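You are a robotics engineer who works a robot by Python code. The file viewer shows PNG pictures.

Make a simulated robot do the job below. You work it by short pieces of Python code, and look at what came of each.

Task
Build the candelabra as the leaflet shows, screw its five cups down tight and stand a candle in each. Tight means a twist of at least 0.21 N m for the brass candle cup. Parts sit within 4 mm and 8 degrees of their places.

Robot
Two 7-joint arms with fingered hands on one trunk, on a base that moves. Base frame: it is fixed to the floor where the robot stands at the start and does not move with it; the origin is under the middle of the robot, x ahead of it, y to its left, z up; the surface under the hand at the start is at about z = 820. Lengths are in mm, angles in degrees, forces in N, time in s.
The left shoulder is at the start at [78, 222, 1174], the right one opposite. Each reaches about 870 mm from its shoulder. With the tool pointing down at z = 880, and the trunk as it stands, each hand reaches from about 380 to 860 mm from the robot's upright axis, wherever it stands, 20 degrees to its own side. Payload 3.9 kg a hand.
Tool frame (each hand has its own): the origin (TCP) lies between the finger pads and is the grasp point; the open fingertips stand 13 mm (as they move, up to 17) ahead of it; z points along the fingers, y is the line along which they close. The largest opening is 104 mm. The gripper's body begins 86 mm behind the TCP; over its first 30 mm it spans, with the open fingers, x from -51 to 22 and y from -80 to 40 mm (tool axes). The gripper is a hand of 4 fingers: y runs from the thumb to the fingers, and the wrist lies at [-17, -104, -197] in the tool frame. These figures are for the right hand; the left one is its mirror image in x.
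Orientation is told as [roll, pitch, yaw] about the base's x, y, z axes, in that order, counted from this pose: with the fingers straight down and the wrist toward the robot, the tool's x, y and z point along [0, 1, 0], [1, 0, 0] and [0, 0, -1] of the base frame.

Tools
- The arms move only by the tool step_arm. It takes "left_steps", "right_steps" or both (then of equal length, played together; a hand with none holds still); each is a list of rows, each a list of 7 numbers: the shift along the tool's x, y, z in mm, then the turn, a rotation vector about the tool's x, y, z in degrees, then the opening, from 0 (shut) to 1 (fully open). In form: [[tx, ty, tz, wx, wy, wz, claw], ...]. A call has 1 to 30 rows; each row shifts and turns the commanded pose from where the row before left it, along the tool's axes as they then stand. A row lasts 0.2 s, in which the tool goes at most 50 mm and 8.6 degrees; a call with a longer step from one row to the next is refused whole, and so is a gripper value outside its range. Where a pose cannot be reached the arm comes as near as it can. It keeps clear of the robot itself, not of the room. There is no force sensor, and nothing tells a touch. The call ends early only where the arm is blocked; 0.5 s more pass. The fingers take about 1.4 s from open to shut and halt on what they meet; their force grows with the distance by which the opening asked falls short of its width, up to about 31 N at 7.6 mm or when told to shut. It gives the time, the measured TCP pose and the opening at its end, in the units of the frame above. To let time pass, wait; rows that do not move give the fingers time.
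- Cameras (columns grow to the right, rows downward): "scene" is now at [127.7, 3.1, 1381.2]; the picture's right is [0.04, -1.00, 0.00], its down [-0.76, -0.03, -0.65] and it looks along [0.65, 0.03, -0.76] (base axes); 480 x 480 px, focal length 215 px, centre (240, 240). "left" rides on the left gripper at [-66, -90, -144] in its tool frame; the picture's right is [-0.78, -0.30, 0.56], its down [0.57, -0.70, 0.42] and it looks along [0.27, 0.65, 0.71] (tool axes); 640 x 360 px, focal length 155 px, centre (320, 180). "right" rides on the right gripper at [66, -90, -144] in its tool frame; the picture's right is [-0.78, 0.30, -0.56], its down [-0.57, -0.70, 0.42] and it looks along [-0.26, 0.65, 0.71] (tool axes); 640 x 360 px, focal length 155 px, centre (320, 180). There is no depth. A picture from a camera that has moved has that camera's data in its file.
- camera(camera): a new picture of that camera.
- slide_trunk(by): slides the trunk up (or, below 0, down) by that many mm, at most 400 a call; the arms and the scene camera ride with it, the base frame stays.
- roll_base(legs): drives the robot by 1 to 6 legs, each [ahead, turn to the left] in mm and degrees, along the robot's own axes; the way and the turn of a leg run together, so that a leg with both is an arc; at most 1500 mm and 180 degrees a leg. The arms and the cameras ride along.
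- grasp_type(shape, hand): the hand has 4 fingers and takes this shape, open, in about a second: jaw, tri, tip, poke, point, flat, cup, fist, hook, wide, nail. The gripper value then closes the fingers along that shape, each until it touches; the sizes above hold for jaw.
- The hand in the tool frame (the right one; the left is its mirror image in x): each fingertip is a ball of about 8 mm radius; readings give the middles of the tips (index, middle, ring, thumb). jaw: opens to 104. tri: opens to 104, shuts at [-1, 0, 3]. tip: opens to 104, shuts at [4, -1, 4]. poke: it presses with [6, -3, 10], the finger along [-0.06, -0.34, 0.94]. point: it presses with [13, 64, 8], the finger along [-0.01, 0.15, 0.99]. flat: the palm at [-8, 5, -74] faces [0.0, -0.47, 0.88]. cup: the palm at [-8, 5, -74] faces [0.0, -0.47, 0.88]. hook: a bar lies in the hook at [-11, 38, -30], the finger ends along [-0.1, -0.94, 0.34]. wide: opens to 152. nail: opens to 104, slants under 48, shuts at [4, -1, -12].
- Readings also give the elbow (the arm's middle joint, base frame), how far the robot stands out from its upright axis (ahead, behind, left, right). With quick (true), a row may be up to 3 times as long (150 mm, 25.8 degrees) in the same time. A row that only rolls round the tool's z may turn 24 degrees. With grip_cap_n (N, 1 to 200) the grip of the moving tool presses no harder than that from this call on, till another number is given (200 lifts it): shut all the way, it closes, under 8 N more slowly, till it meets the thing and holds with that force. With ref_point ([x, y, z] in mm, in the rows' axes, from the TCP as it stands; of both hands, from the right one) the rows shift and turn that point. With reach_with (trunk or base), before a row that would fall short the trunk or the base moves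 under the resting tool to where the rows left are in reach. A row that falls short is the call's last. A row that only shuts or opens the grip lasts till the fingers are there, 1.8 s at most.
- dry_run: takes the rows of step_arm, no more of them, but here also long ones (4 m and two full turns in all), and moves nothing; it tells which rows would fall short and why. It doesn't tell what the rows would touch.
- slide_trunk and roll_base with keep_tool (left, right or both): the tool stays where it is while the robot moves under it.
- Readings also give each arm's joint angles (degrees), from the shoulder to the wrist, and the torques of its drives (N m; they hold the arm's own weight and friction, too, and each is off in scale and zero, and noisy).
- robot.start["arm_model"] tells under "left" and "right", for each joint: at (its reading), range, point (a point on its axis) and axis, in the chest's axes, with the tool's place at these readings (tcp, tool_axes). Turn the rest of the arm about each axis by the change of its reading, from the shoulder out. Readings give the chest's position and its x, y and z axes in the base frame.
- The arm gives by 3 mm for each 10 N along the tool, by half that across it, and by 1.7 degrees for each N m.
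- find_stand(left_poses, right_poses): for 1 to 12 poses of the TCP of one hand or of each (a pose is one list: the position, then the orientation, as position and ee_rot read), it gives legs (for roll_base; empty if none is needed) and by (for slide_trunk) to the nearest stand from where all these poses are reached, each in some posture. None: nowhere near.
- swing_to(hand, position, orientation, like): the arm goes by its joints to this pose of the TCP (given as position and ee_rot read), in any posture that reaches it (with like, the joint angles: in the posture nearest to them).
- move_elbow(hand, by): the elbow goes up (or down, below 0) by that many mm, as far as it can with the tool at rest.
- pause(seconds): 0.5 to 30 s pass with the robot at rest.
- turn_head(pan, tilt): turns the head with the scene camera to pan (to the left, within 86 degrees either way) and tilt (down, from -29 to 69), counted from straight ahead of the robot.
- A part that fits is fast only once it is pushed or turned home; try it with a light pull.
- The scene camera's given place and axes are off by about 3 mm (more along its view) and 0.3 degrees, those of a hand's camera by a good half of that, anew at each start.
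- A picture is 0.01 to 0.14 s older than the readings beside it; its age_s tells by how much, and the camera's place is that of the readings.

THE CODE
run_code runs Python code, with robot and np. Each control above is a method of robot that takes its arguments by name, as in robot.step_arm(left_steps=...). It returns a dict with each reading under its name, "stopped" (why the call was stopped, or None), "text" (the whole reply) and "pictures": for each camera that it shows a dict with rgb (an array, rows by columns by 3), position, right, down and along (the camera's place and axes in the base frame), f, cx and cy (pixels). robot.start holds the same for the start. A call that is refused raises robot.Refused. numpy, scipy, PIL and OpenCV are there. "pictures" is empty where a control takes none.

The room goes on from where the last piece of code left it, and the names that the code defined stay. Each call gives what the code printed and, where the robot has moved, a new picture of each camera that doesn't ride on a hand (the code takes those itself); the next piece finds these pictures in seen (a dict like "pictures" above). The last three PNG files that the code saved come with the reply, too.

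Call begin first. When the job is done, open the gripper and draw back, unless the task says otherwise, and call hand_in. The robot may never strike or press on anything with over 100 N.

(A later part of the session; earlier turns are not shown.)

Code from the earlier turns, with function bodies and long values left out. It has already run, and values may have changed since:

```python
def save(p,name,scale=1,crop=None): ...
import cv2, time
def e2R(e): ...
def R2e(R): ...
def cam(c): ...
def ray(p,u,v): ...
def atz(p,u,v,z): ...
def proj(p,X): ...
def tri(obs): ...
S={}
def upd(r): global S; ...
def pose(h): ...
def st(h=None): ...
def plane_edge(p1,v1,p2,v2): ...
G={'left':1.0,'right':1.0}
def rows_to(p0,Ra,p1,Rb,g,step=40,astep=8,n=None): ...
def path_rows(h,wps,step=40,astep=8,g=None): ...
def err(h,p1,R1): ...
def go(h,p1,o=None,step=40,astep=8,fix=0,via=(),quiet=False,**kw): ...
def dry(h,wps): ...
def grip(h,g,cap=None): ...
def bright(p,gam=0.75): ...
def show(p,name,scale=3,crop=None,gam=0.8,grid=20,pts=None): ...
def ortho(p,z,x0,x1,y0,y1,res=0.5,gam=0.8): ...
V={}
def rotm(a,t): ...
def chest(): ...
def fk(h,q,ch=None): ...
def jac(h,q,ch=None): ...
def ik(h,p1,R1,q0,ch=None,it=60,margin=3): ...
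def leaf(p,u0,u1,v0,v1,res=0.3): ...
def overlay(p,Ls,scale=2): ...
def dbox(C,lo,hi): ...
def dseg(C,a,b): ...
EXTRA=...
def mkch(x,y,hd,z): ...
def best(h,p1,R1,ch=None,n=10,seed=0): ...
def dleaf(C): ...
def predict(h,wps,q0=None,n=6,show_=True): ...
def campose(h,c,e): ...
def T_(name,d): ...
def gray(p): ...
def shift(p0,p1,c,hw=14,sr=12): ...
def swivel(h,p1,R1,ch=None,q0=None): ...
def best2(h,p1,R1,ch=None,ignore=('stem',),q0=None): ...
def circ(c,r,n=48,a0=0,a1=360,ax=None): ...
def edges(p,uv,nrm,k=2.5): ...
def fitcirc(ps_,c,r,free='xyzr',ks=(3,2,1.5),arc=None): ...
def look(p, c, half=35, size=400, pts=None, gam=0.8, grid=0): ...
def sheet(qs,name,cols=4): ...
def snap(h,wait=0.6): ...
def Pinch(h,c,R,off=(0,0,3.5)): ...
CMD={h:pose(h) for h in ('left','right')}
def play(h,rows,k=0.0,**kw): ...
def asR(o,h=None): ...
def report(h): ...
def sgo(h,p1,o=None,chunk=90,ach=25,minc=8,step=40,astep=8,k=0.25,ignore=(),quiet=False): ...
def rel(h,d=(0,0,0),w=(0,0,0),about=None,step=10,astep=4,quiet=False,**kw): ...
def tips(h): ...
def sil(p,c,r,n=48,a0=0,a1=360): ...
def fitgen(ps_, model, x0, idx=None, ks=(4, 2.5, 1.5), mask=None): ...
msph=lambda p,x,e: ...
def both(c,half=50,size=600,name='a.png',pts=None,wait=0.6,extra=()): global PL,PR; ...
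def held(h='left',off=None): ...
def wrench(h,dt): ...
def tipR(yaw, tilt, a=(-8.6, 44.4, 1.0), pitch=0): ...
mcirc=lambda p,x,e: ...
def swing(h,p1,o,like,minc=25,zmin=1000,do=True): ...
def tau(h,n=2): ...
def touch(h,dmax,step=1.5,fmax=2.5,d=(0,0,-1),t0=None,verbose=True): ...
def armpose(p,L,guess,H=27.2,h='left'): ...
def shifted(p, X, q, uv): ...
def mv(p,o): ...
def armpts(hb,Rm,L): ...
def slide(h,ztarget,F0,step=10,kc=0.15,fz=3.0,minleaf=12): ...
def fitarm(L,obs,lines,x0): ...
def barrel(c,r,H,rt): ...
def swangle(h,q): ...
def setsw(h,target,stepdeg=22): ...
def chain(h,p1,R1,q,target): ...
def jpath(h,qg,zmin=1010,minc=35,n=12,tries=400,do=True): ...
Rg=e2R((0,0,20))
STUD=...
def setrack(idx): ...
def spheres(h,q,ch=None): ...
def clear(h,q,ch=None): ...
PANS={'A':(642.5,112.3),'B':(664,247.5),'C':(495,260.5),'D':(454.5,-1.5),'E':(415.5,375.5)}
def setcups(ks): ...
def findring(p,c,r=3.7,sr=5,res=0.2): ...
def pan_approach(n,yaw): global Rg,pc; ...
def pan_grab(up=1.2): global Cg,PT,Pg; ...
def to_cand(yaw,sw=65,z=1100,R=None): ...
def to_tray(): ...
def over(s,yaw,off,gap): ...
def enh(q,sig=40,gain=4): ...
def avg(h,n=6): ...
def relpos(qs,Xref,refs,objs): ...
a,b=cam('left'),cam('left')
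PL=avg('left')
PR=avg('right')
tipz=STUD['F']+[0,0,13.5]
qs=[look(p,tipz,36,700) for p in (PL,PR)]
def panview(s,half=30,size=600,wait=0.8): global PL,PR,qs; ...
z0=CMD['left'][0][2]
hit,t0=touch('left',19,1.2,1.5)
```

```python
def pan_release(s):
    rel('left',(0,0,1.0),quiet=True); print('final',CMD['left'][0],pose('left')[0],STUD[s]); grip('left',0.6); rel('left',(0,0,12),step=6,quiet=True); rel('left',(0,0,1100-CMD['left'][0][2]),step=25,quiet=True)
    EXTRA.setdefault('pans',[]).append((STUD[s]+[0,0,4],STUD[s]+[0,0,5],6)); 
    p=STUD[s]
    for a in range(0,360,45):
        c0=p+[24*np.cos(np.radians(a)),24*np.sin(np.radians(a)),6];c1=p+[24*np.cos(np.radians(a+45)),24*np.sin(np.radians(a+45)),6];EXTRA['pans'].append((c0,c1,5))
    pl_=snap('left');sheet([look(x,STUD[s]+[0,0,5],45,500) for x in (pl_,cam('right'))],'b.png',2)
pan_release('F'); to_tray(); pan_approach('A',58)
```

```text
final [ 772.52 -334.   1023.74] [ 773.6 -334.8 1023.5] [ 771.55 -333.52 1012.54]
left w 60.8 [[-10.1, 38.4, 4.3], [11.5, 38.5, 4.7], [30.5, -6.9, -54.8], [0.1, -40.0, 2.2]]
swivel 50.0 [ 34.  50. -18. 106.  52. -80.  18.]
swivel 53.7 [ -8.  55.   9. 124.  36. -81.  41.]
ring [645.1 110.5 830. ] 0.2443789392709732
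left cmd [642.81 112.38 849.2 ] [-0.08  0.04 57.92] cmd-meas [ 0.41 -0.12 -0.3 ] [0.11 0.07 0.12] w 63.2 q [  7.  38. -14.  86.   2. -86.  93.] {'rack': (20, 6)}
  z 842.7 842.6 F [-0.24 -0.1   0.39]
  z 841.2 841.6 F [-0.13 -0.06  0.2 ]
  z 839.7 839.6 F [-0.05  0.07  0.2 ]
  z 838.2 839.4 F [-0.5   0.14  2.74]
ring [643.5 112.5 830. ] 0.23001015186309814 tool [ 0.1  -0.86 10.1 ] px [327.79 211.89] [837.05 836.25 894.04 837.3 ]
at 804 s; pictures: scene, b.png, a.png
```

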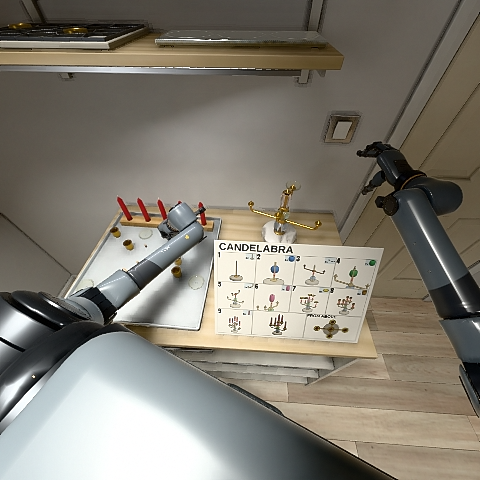

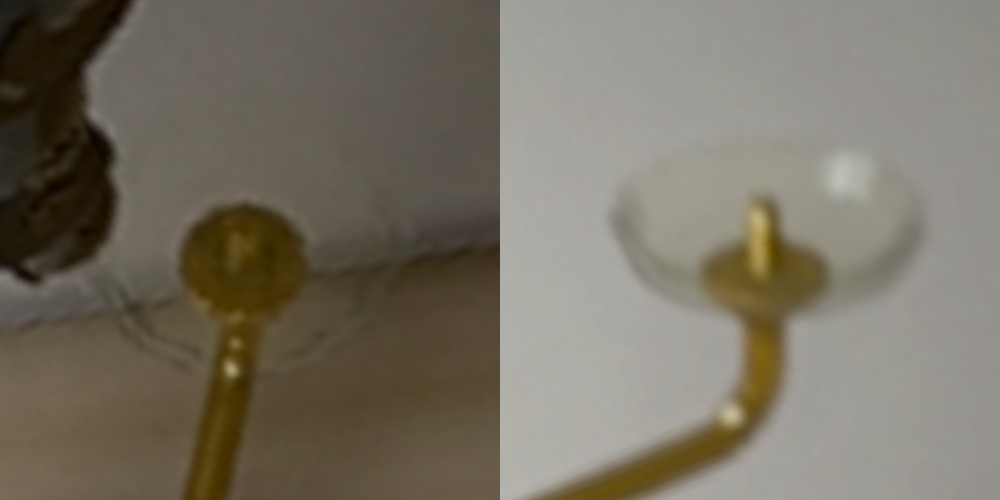

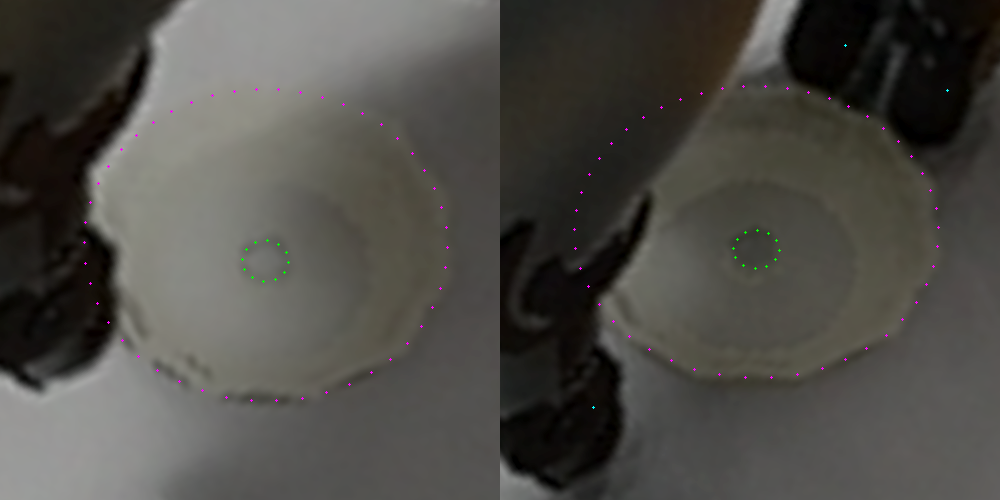

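```python
pan_grab(0.3); import shutil; shutil.copy('a.png','b.png'); PT=np.array([0,-0.7,10.0])
to_cand(-68,sw=72); over('R',-68,PT,5); panview('R')
```

```text
left w 49.7 [[-9.8, 33.3, 4.0], [11.3, 31.8, 3.8], [29.5, -7.3, -56.3], [-0.1, -34.0, 2.9]]
48.2 [[-9.7, 32.0, 3.8], [11.3, 31.8, 3.8], [29.8, -5.1, -64.1], [2.7, -33.2, 2.9]]
tool [-0.69 -1.55  9.6 ] 0.14130036532878876
48.3 [[-9.7, 32.0, 3.8], [10.7, 31.2, 4.0], [29.8, -3.9, -64.7], [-0.1, -34.0, 3.1]]
swivel 69.3 [ 44.  63. -30.  98.  84. -69. -13.]
left cmd [ 649.75 -422.73  982.58] [ -0.03  -0.03 -67.97] cmd-meas [-0.05 -0.03 -1.22] [ 0.09 -0.04 -0.07] w 48.1 q [ 62.  22. -53.  61.  64. -54.  -4.] {'arms': (22, 6)}
at 827 s; pictures: scene, b.png, a.png
```

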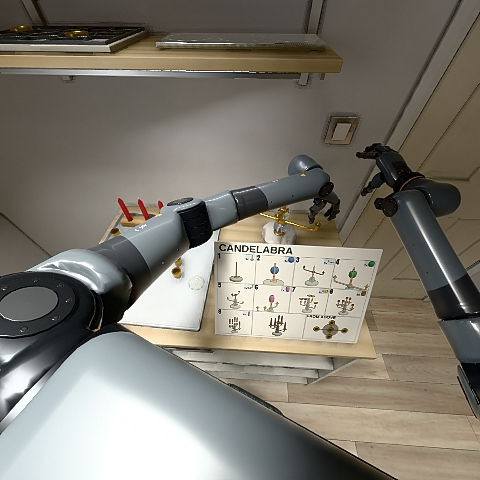

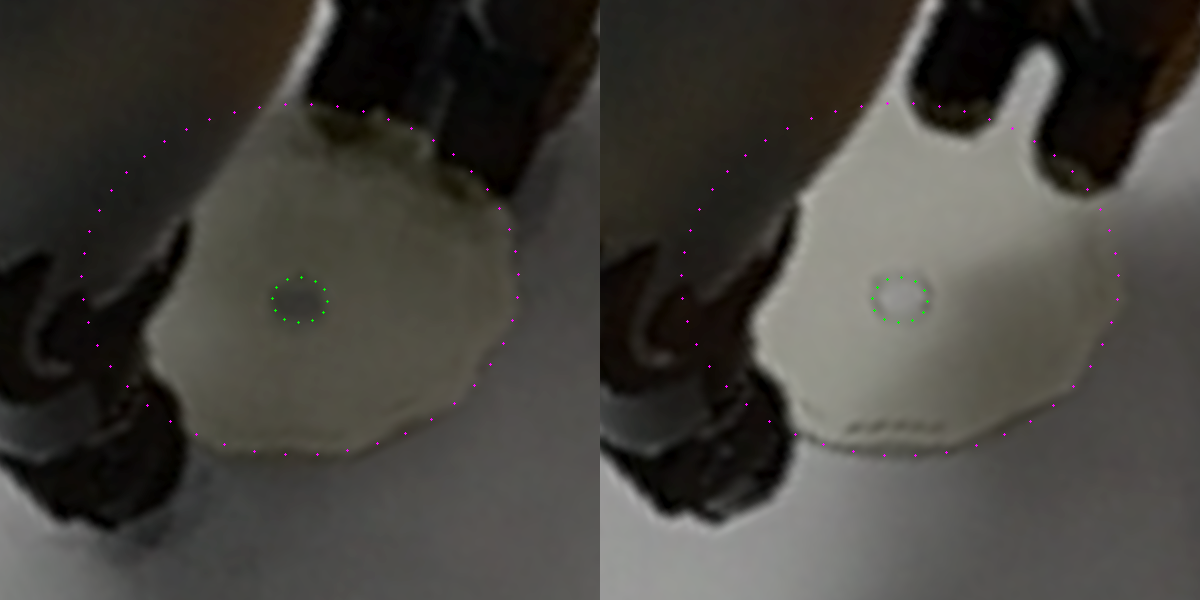

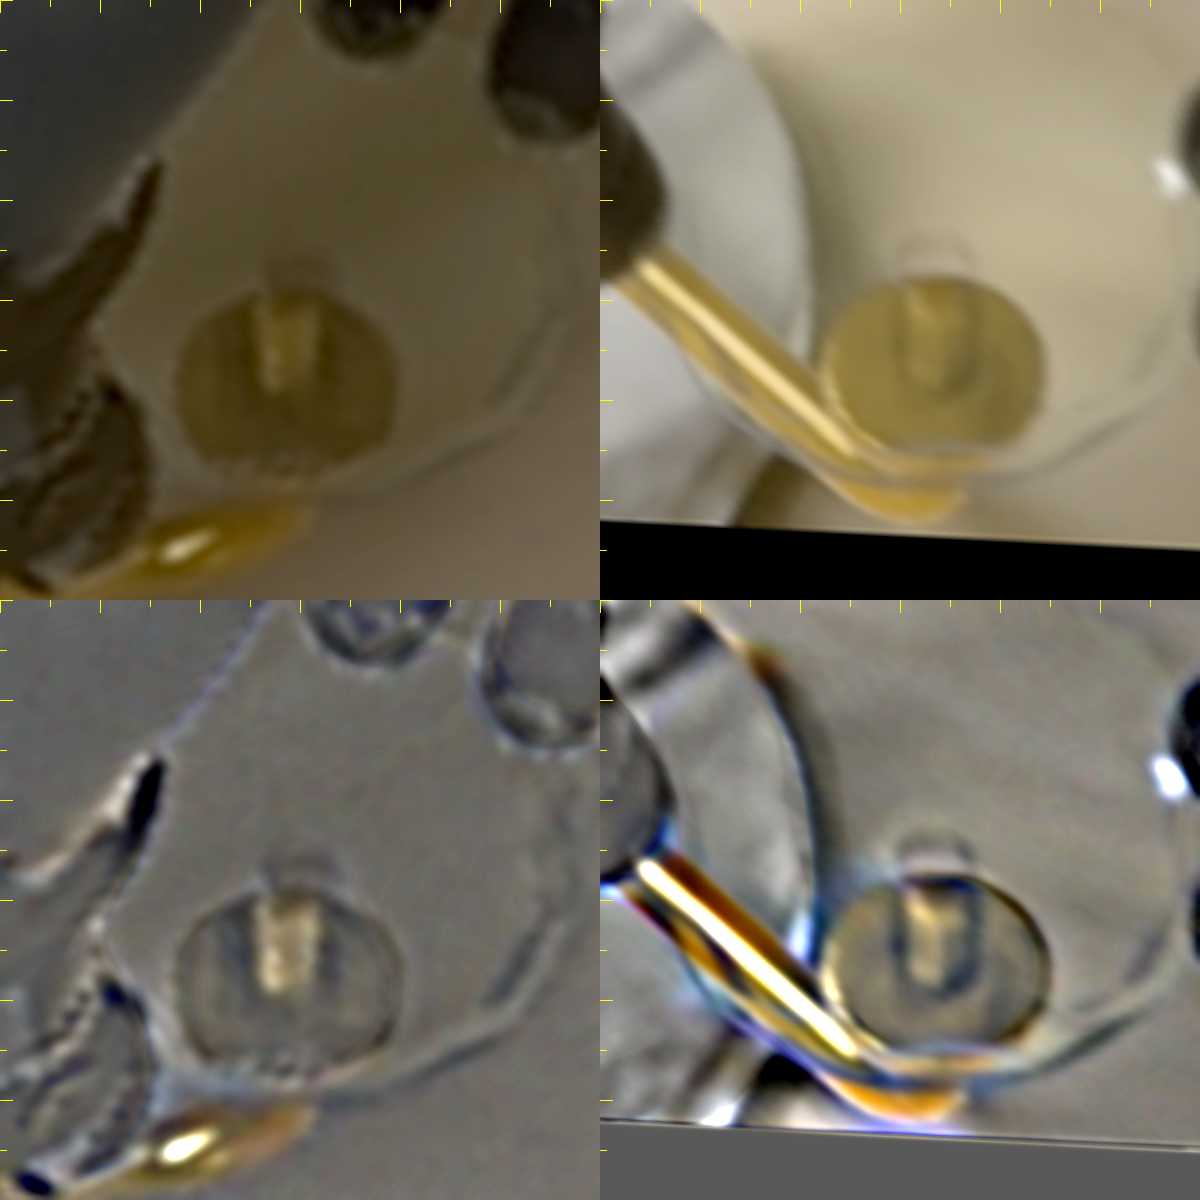

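```python
def pan_down(s,refs,objs):
    d=relpos(qs,STUD[s],refs,objs); rel('left',(-d[0],-d[1],-1),quiet=True); z0=CMD['left'][0][2]
    hit,t0=touch('left',20,1.2,1.5); print(hit,'TCP over disc',pose('left')[0][2]-STUD[s][2]); panview(s)
pan_down('R',[(288,380),(335,366)],[(302,283),(335,266)])
```

```text
obj-ref [-1.82 -0.39 20.11] [[-1.6, -3.7], [-1.6, 3.7]]
  z 980.4 979.4 F [-0.1  -0.15 -0.32]
  z 979.2 978.0 F [ 0.18 -0.1  -0.28]
  z 978.0 978.1 F [ 0.07  0.03 -0.15]
  z 976.8 977.2 F [ 0.11 -0.27 -0.46]
  z 975.6 975.4 F [-0.03 -0.16 -0.36]
  z 974.4 973.7 F [ 0.06 -0.09 -0.29]
  z 973.2 973.8 F [ 0.11  0.01 -0.4 ]
  z 972.0 971.0 F [ 0.13 -0.09 -0.46]
  z 970.8 971.2 F [ 0.14 -0.01 -0.23]
  z 969.6 968.8 F [ 0.08 -0.16 -0.52]
  z 968.4 967.0 F [-0.02 -0.15 -0.33]
  z 967.2 966.9 F [ 0.23  0.12 -0.12]
  z 966.0 965.6 F [ 0.38 -0.36 -0.48]
  z 964.8 964.1 F [0.11 0.21 0.93]
  z 963.6 963.8 F [ 0.03 -0.05  1.46]
  z 962.4 962.8 F [0.21 0.29 1.89]
True TCP over disc 9.24324900166016
at 853 s; pictures: scene, a.png
```

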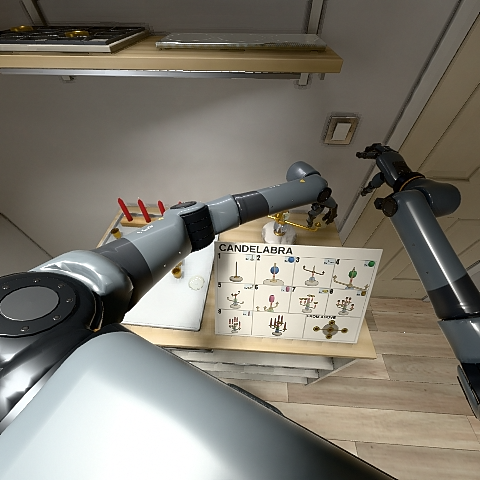

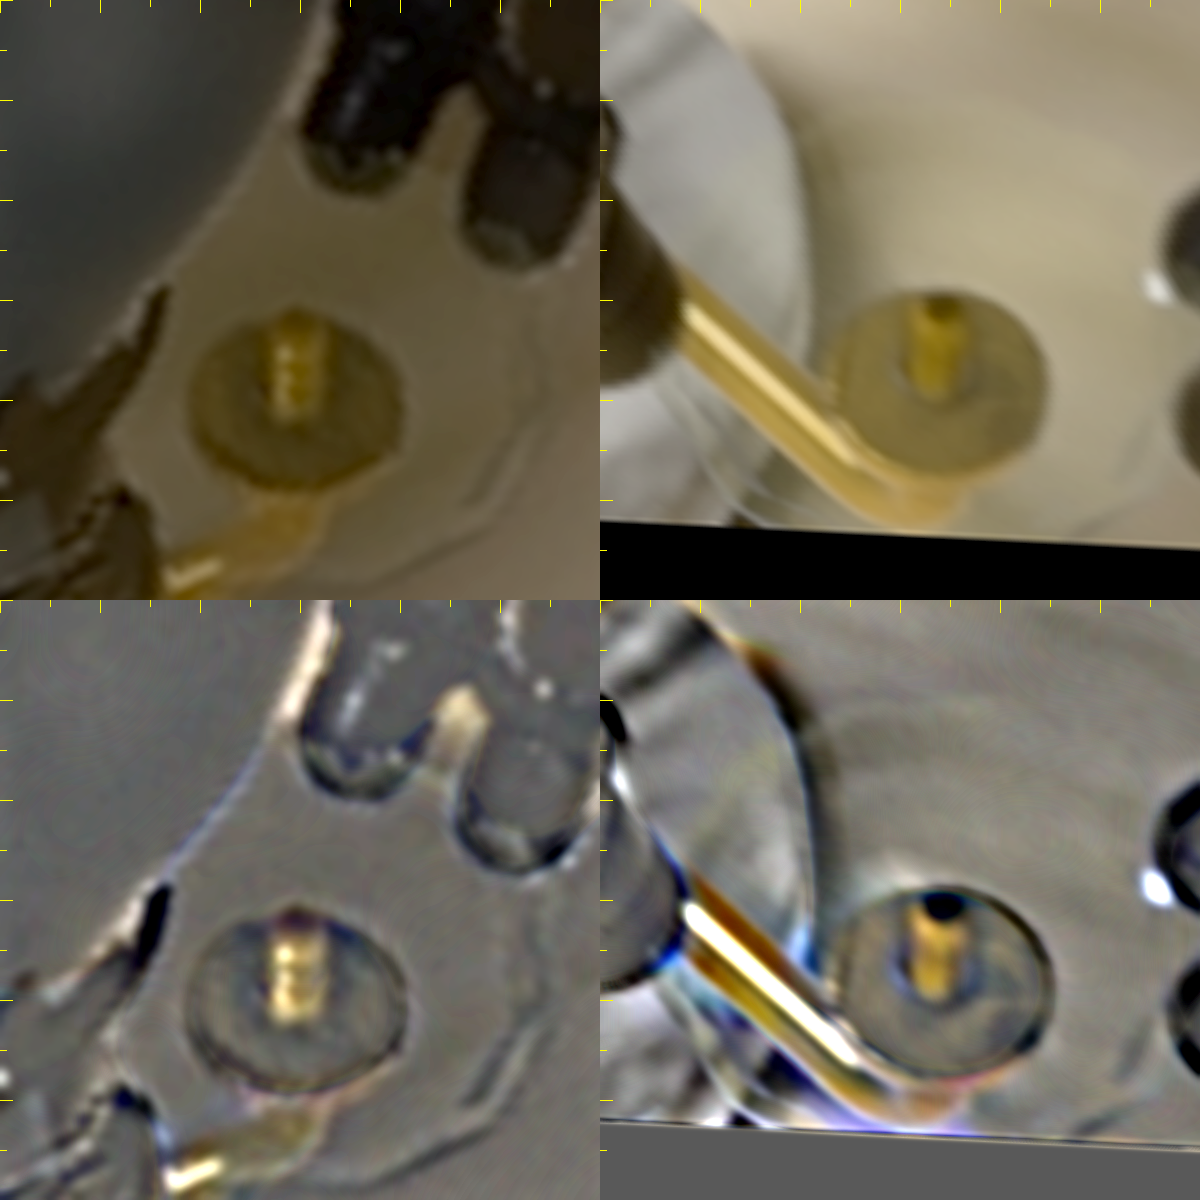

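```python
rel('left',(0,0,1.5),quiet=True); pan_release('R'); to_tray()
G['left']=0.6
def pan_approach(n,yaw,g=0.63):
    global Rg,pc
    Rg=e2R((0,0,yaw));pc=np.array([*PANS[n],830.]);grip('left',g)
    sgo('left',Pinch('left',pc+[-10,0,190],Rg,(0.5,0,0)),Rg,quiet=True); sgo('left',Pinch('left',pc+[0,0,50],Rg,(0.5,0,0)),Rg,quiet=True,step=20,k=0.4,minc=3)
    p=snap('left');x,s=findring(p,pc);print('ring',x,s);qa=look(p,pc,40,500,[circ(x,3.7,12),circ(x+[0,0,8],28)])
    sgo('left',Pinch('left',pc+[0,0,19],Rg,(0.5,-0.3,0)),Rg,step=10,k=0.4,minc=0); rel('left',(0,0,-5),quiet=True)
    hit,t0=touch('left',9,1.5,1.5); rel('left',(0,0,2.0),quiet=True)
    p=snap('left');x,s=findring(p,pc);P,R=pose('left');print('ring',x,s,'tool',R.T@(x-P),'px',proj(p,x),tips('left')[:,2]);V['pan_pre']=p
    sheet([qa,look(p,pc,40,500,[circ(x,3.7,12),circ(x+[0,0,8],28),tips('left')])],'a.png',2)
pan_approach('B',68,0.6)
```

```text
final [ 651.57 -422.34  964.88] [ 650.6 -421.9  964.3] [ 649.46 -422.1   953.56]
left w 64.0 [[-9.5, 39.0, 5.0], [12.1, 39.6, 3.9], [30.4, -7.2, -55.4], [1.4, -39.9, 4.0]]
swivel 47.8 [ 33.  48. -17. 106.  50. -80.  16.]
swivel 51.0 [ -7.  52.  10. 124.  34. -82.  39.]
left w 64.1 [[-9.5, 39.0, 5.0], [12.1, 39.6, 3.9], [30.0, -6.2, -54.8], [-0.8, -40.8, 3.3]]
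ring [665.4 247.9 830. ] 0.249665766954422
left cmd [664.67 247.28 848.88] [-0.    0.16 68.04] cmd-meas [-0.13  0.48  0.18] [ 0.22 -0.09 -0.06] w 64.1 q [ 10.  42.  -4.  70.   5. -78.  89.] {'rack': (9, 6), 'cups': (32, 6), 'pegs': (39, 6)}
  z 842.4 843.8 F [-0.14 -0.16  0.42]
  z 840.9 842.8 F [0.01 0.14 0.03]
  z 839.4 839.4 F [0.13 0.13 0.06]
  z 837.9 839.0 F [ 0.22 -0.11  2.87]
ring [667.8 250.5 830. ] 0.1193501353263855 tool [-2.03  4.38 11.99] px [327.44 209.55] [838.33 838.03 896.81 838.77]
at 884 s; pictures: scene, b.png, a.png
```

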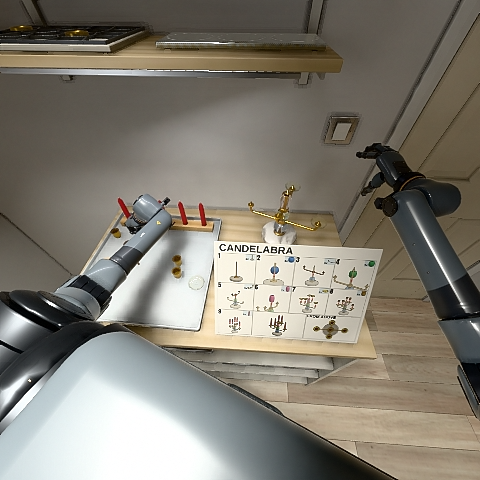

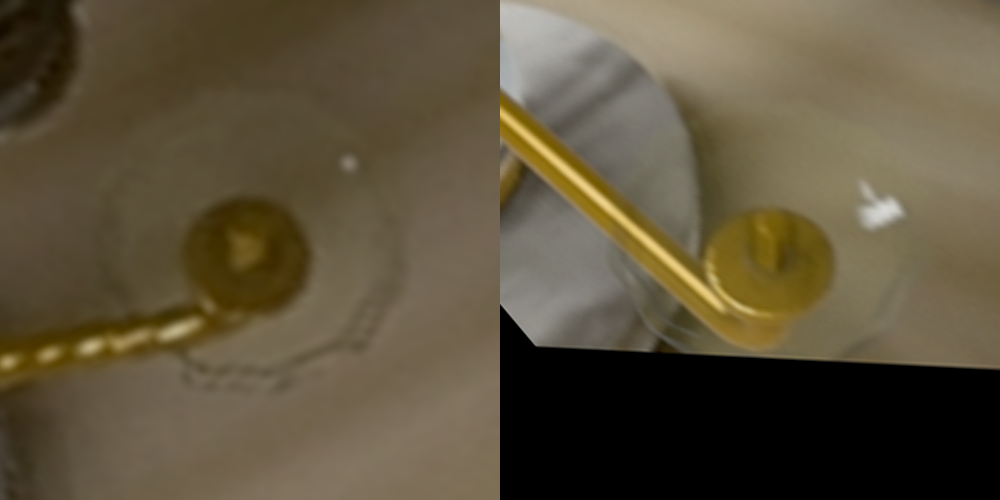

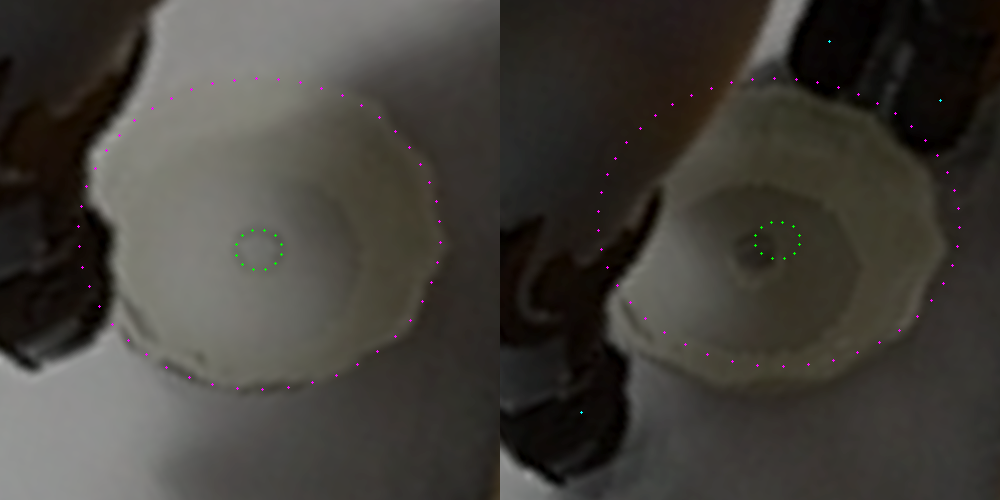

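```python
pan_grab(0.0); shutil.copy('a.png','b.png'); PT=np.array([0,-0.7,10.0])
to_cand(-45,sw=68); over('L',-45,PT,5); panview('L')
```

```text
left w 49.0 [[-10.6, 31.9, 3.3], [11.1, 32.3, 4.1], [30.5, -6.3, -56.1], [0.1, -35.3, 3.1]]
47.8 [[-9.9, 31.1, 3.3], [10.4, 31.3, 3.3], [30.0, -4.8, -64.0], [1.0, -35.3, 3.1]]
tool [ 0.65 -0.78 11.7 ] 0.12406103312969208
47.8 [[-9.9, 31.1, 3.3], [10.4, 31.3, 3.3], [30.0, -4.8, -64.0], [1.0, -35.3, 3.1]]
swivel 65.4 [ 38.  62. -28. 106.  63. -69.  17.]
left cmd [ 744.35 -181.43  981.3 ] [  0.    -0.03 -44.94] cmd-meas [ 0.25 -0.03 -0.7 ] [ 0.05  0.05 -0.14] w 47.5 q [ 45.  45. -38.  75.  59. -56.   3.] {'arms': (24, 6)}
at 904 s; pictures: scene, b.png, a.png
```

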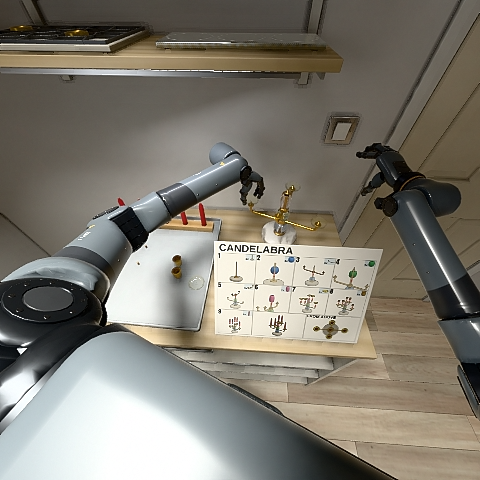

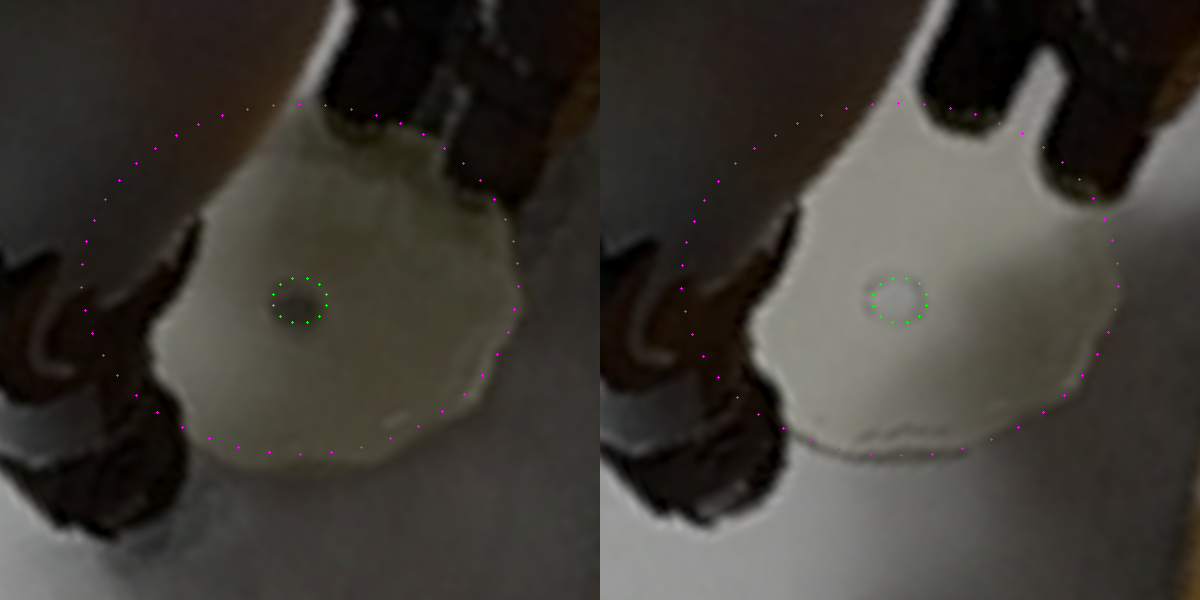

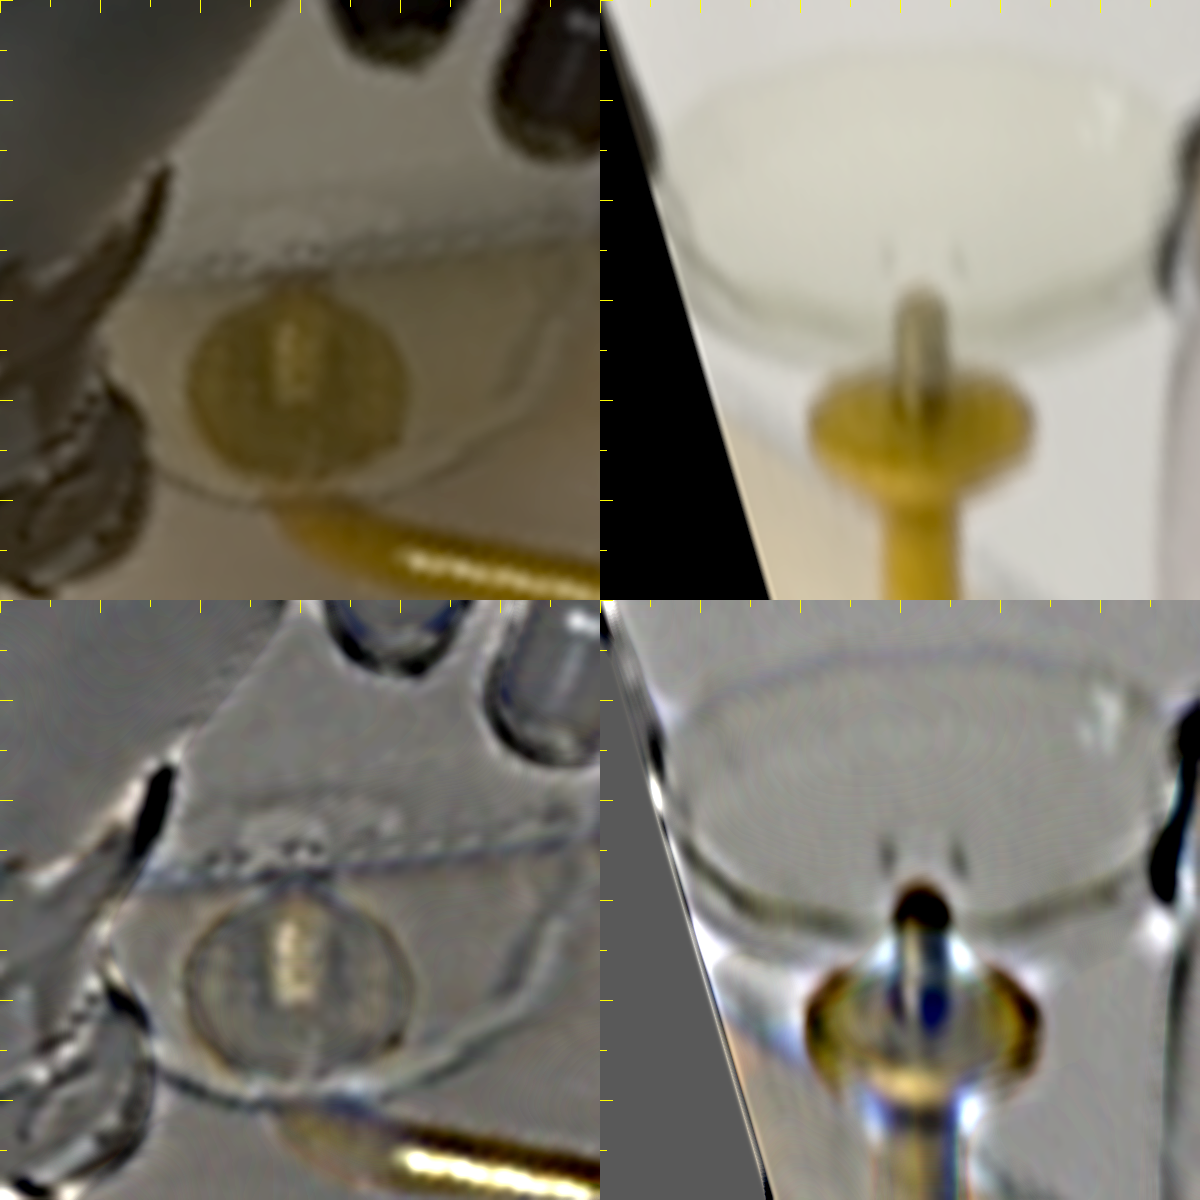

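```python
pan_down('L',[(297,388),(321,425)],[(299,285),(323,258)])
```

```text
obj-ref [-0.17 -0.22 19.33] [[0.2, -2.2], [-1.6, 1.4]]
  z 979.1 979.3 F [ 0.02 -0.16  0.01]
  z 977.9 979.4 F [-0.36  0.07  0.46]
  z 976.7 977.6 F [-0.01 -0.19  0.05]
  z 975.5 976.0 F [ 0.12 -0.1   0.  ]
  z 974.3 974.6 F [-0.16 -0.08  0.16]
  z 973.1 974.0 F [-0.02 -0.34  0.07]
  z 971.9 972.4 F [ 0.11 -0.11 -0.07]
  z 970.7 971.6 F [-0.02  0.07  0.23]
  z 969.5 970.5 F [-0.04  0.03  0.11]
  z 968.3 968.9 F [-0.16 -0.09  0.18]
  z 967.1 967.5 F [-0.34  0.14  0.18]
  z 965.9 966.3 F [0.11 0.19 0.34]
  z 964.7 963.3 F [-0.09  0.47  1.97]
True TCP over disc 10.799999999999955
at 927 s; pictures: scene, a.png
```

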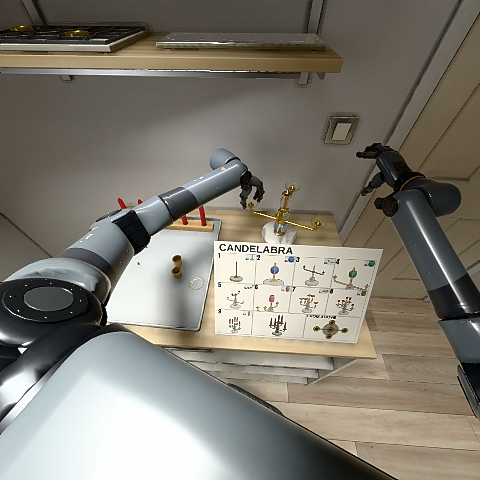

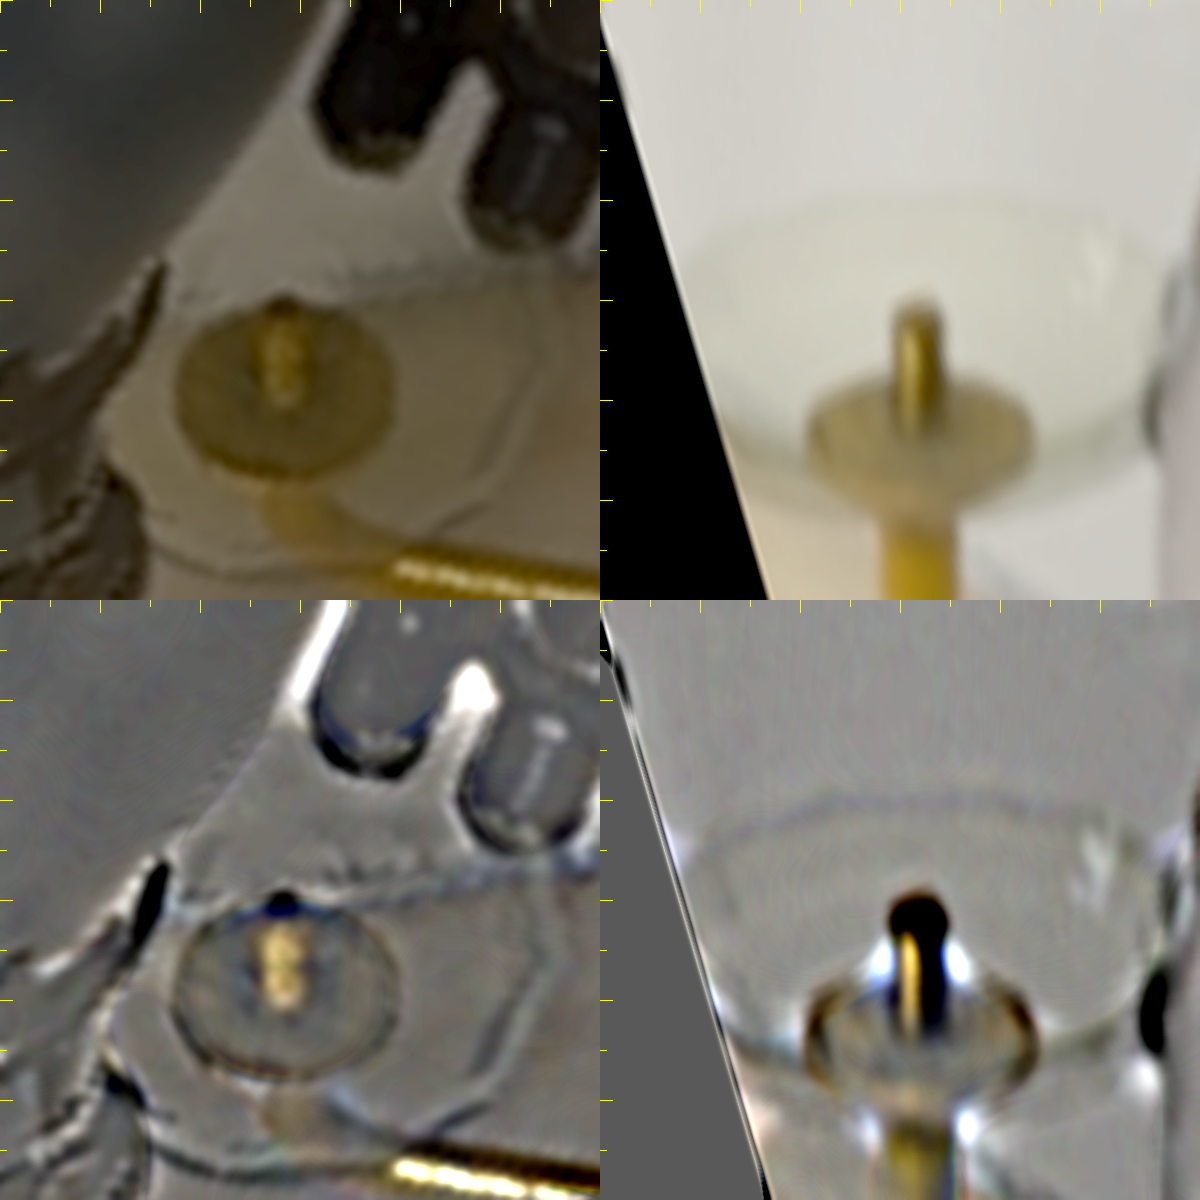

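```python
pan_release('L'); to_tray()
p1,R1=campose('right',(520,-480,1175),(0,-45,30)); sgo('right',p1,R1); pr_=snap('right'); print([proj(pr_,STUD[s]) for s in 'NCLRF'])
pan_approach('D',-12,0.6)
```

```text
final [ 744.53 -181.21  965.7 ] [ 744.9 -181.1  966.3] [ 743.97 -180.95  952.5 ]
left w 62.2 [[-10.6, 38.6, 4.0], [11.1, 37.5, 4.9], [29.8, -6.8, -55.8], [0.2, -39.4, 2.6]]
swivel 48.9 [ 33.  49. -18. 106.  51. -80.  17.]
swivel 51.4 [ -7.  52.   9. 124.  34. -82.  40.]
right cmd [ 696.37 -454.47 1136.46] [ -0.08 -44.97  29.98] cmd-meas [-0.23  0.13  1.06] [0.18 0.01 0.23] w 103.0 q [ 55.  34. -37.  73.  97. -26. -39.] {}
[array([ 87.76, 195.85]), array([198.53, 190.82]), array([159.34, 192.9 ]), array([166.04, 342.73]), array([237.28, 218.58])]
left w 62.6 [[-10.6, 38.6, 4.0], [11.1, 37.5, 4.9], [29.9, -6.7, -53.9], [0.2, -41.4, 3.4]]
HALT before [ 444.4    -1.99 1020.  ] False {} [ -4. -22.  12. 144. -14. -98. -19.]
Traceback (most recent call last):
  File "code100", line 4, in <module>
    pan_approach('D',-12,0.6)
    ~~~~~~~~~~~~^^^^^^^^^^^^^
  File "code97", line 7, in pan_approach
    sgo('left',Pinch('left',pc+[-10,0,190],Rg,(0.5,0,0)),Rg,quiet=True); sgo('left',Pinch('left',pc+[0,0,50],Rg,(0.5,0,0)),Rg,quiet=True,step=20,k=0.4,minc=3)
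    ~~~^^^^^^^^^^^^^^^^^^^^^^^^^^^^^^^^^^^^^^^^^^^^^^^^^^^^^^^^^^^^^^^^
  File "code32", line 28, in sgo
    if bad or not ok: print('HALT before',pn,ok,bad,q.round(0)); raise RuntimeError('halt')
                                                                 ^^^^^^^^^^^^^^^^^^^^^^^^^^
RuntimeError: halt
at 941 s; pictures: scene, b.png
```

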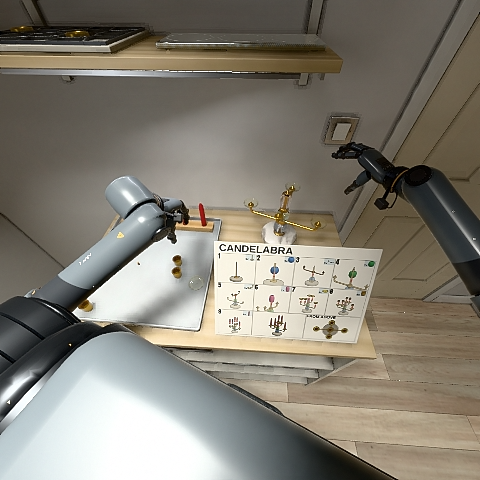

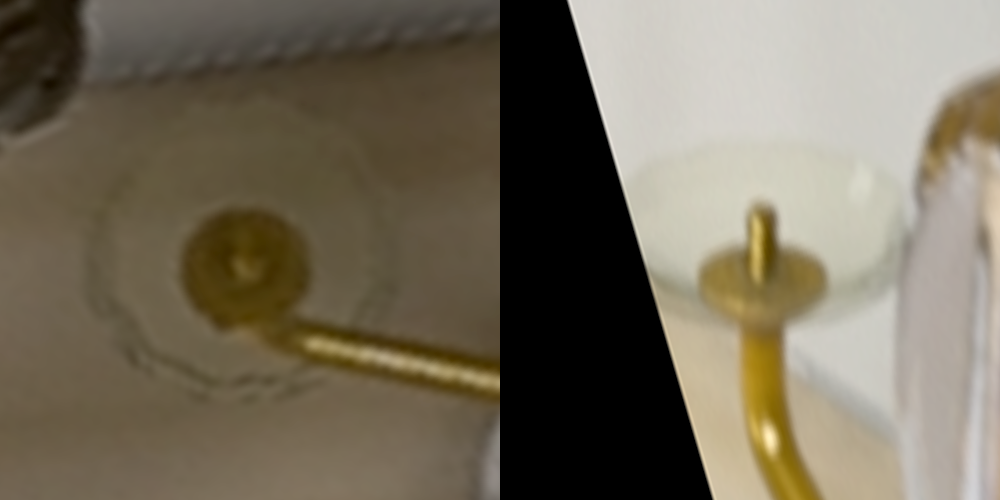

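```python
def pan_approach(n,yaw,g=0.63,zup=190):
    global Rg,pc
    Rg=e2R((0,0,yaw));pc=np.array([*PANS[n],830.]);grip('left',g)
    if zup: sgo('left',Pinch('left',pc+[-10,0,zup],Rg,(0.5,0,0)),Rg,quiet=True)
    sgo('left',Pinch('left',pc+[0,0,50],Rg,(0.5,0,0)),Rg,quiet=True,step=20,k=0.4,minc=3)
    p=snap('left');x,s=findring(p,pc);print('ring',x,s);qa=look(p,pc,40,500,[circ(x,3.7,12),circ(x+[0,0,8],28)])
    sgo('left',Pinch('left',pc+[0,0,19],Rg,(0.5,-0.3,0)),Rg,step=10,k=0.4,minc=0); rel('left',(0,0,-5),quiet=True)
    hit,t0=touch('left',9,1.5,1.5); rel('left',(0,0,2.0),quiet=True)
    p=snap('left');x,s=findring(p,pc);P,R=pose('left');print('ring',x,s,'tool',R.T@(x-P),'px',proj(p,x),tips('left')[:,2]);V['pan_pre']=p
    sheet([qa,look(p,pc,40,500,[circ(x,3.7,12),circ(x+[0,0,8],28),tips('left')])],'a.png',2)
sgo('left',[510,20,950],(0,0,-14)); print(swangle('left',S['left_joint angles']))
predict('left',[([460,2,905],(0,0,-14)),([454.5,-1.5,840],None)])
sgo('left',[460,2,905],(0,0,-14)); pan_approach('D',-14,0.6,0)
```

```text
left cmd [510.03  20.03 950.4 ] [  0.02   0.05 -13.98] cmd-meas [-0.07 -0.07 -1.2 ] [-0.11 -0.13 -0.07] w 62.6 q [-24.  46.  -0. 134.  24. -67.  34.] {}
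53.93827010296186
   [460.   2. 905.] True [-32.  41.  -8. 135.  10. -61.  36.] {'leaf': (57, 4), 'cups': (55, 6)}
   [454.5  -1.5 840. ] True [-31.  36. -14. 125.   3. -52.  37.] {'leaf': (39, 5), 'table': (54, 4), 'cups': (23, 6)}
left cmd [460.11   2.5  905.15] [ -0.     0.05 -13.98] cmd-meas [-0.29 -1.5  -0.45] [-0.04 -0.15 -0.07] w 62.6 q [-32.  41.  -8. 135.  10. -61.  36.] {}
left w 62.6 [[-10.6, 38.6, 4.0], [11.1, 37.5, 4.9], [29.9, -6.7, -53.9], [0.2, -41.4, 3.4]]
ring [454.7  -0.7 830. ] 0.17918187379837036
left cmd [454.96  -2.43 848.84] [  0.04   0.08 -13.96] cmd-meas [-0.44  0.57  0.24] [-0.09 -0.1  -0.06] w 62.6 q [-31.  36. -13. 126.   4. -54.  36.] {'cups': (29, 6)}
  z 842.3 843.7 F [-0.27  0.03  0.32]
  z 840.8 841.8 F [-0.14 -0.06  0.22]
  z 839.3 839.2 F [-0.21 -0.05  0.27]
  z 837.8 838.3 F [-0.28  0.31  2.44]
ring [455.1  -1.3 830. ] 0.16848018765449524 tool [ 1.34 -0.72  9.1 ] px [325.52 213.89] [835.05 834.58 893.08 835.84]
at 956 s; pictures: scene, a.png
```

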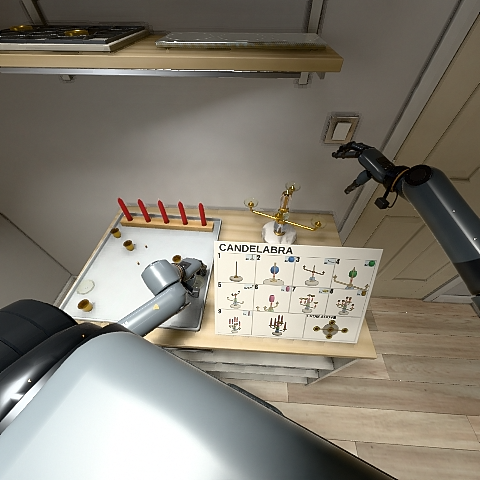

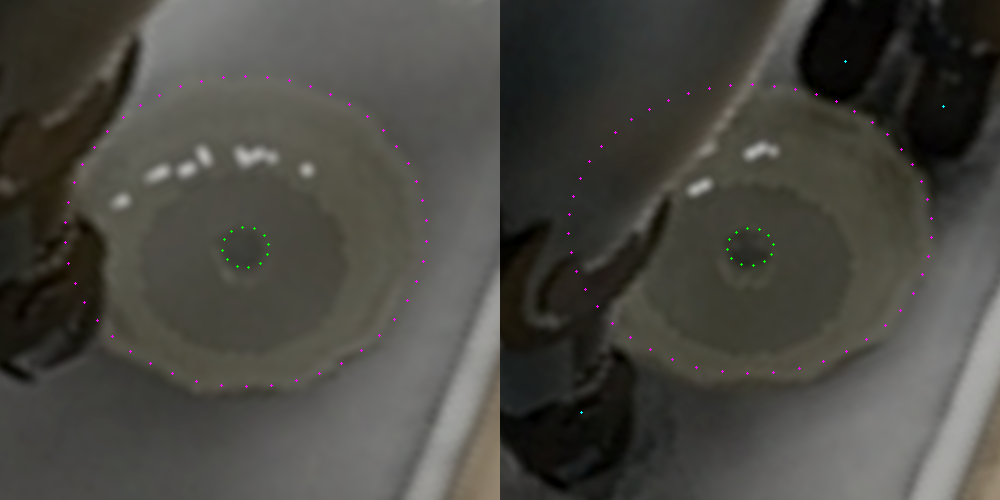

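```python
pan_grab(0.4); shutil.copy('a.png','b.png'); PT=np.array([0,-0.7,10.0])
sgo('left',[480,10,920],None,quiet=True); sgo('left',[540,40,980],None,quiet=True)
to_cand(-68,sw=72); over('N',-68,PT,5); panview('N')
```

```text
left w 49.5 [[-9.5, 31.2, 4.1], [10.6, 31.6, 3.9], [29.9, -6.7, -53.9], [0.2, -35.2, 2.9]]
47.6 [[-10.3, 29.8, 4.2], [10.9, 30.4, 4.1], [29.9, -5.0, -64.2], [-0.5, -34.0, 2.4]]
tool [ 2.24 -1.26  9.01] 0.14806018769741058
47.5 [[-10.3, 29.8, 4.2], [10.9, 30.4, 4.1], [29.9, -5.0, -64.2], [-0.5, -34.0, 2.4]]
swivel 70.0 [ 44.  64. -31.  98.  84. -68. -13.]
left cmd [ 621.22 -270.75 1041.72] [  0.    -0.03 -68.  ] cmd-meas [-0.08  0.35  0.02] [ 0.06  0.03 -0.  ] w 46.7 q [ 47.  50. -42.  99.  68. -63.   0.] {'stem': (24, 6), 'arms': (22, 6)}
at 977 s; pictures: scene, b.png, a.png
```

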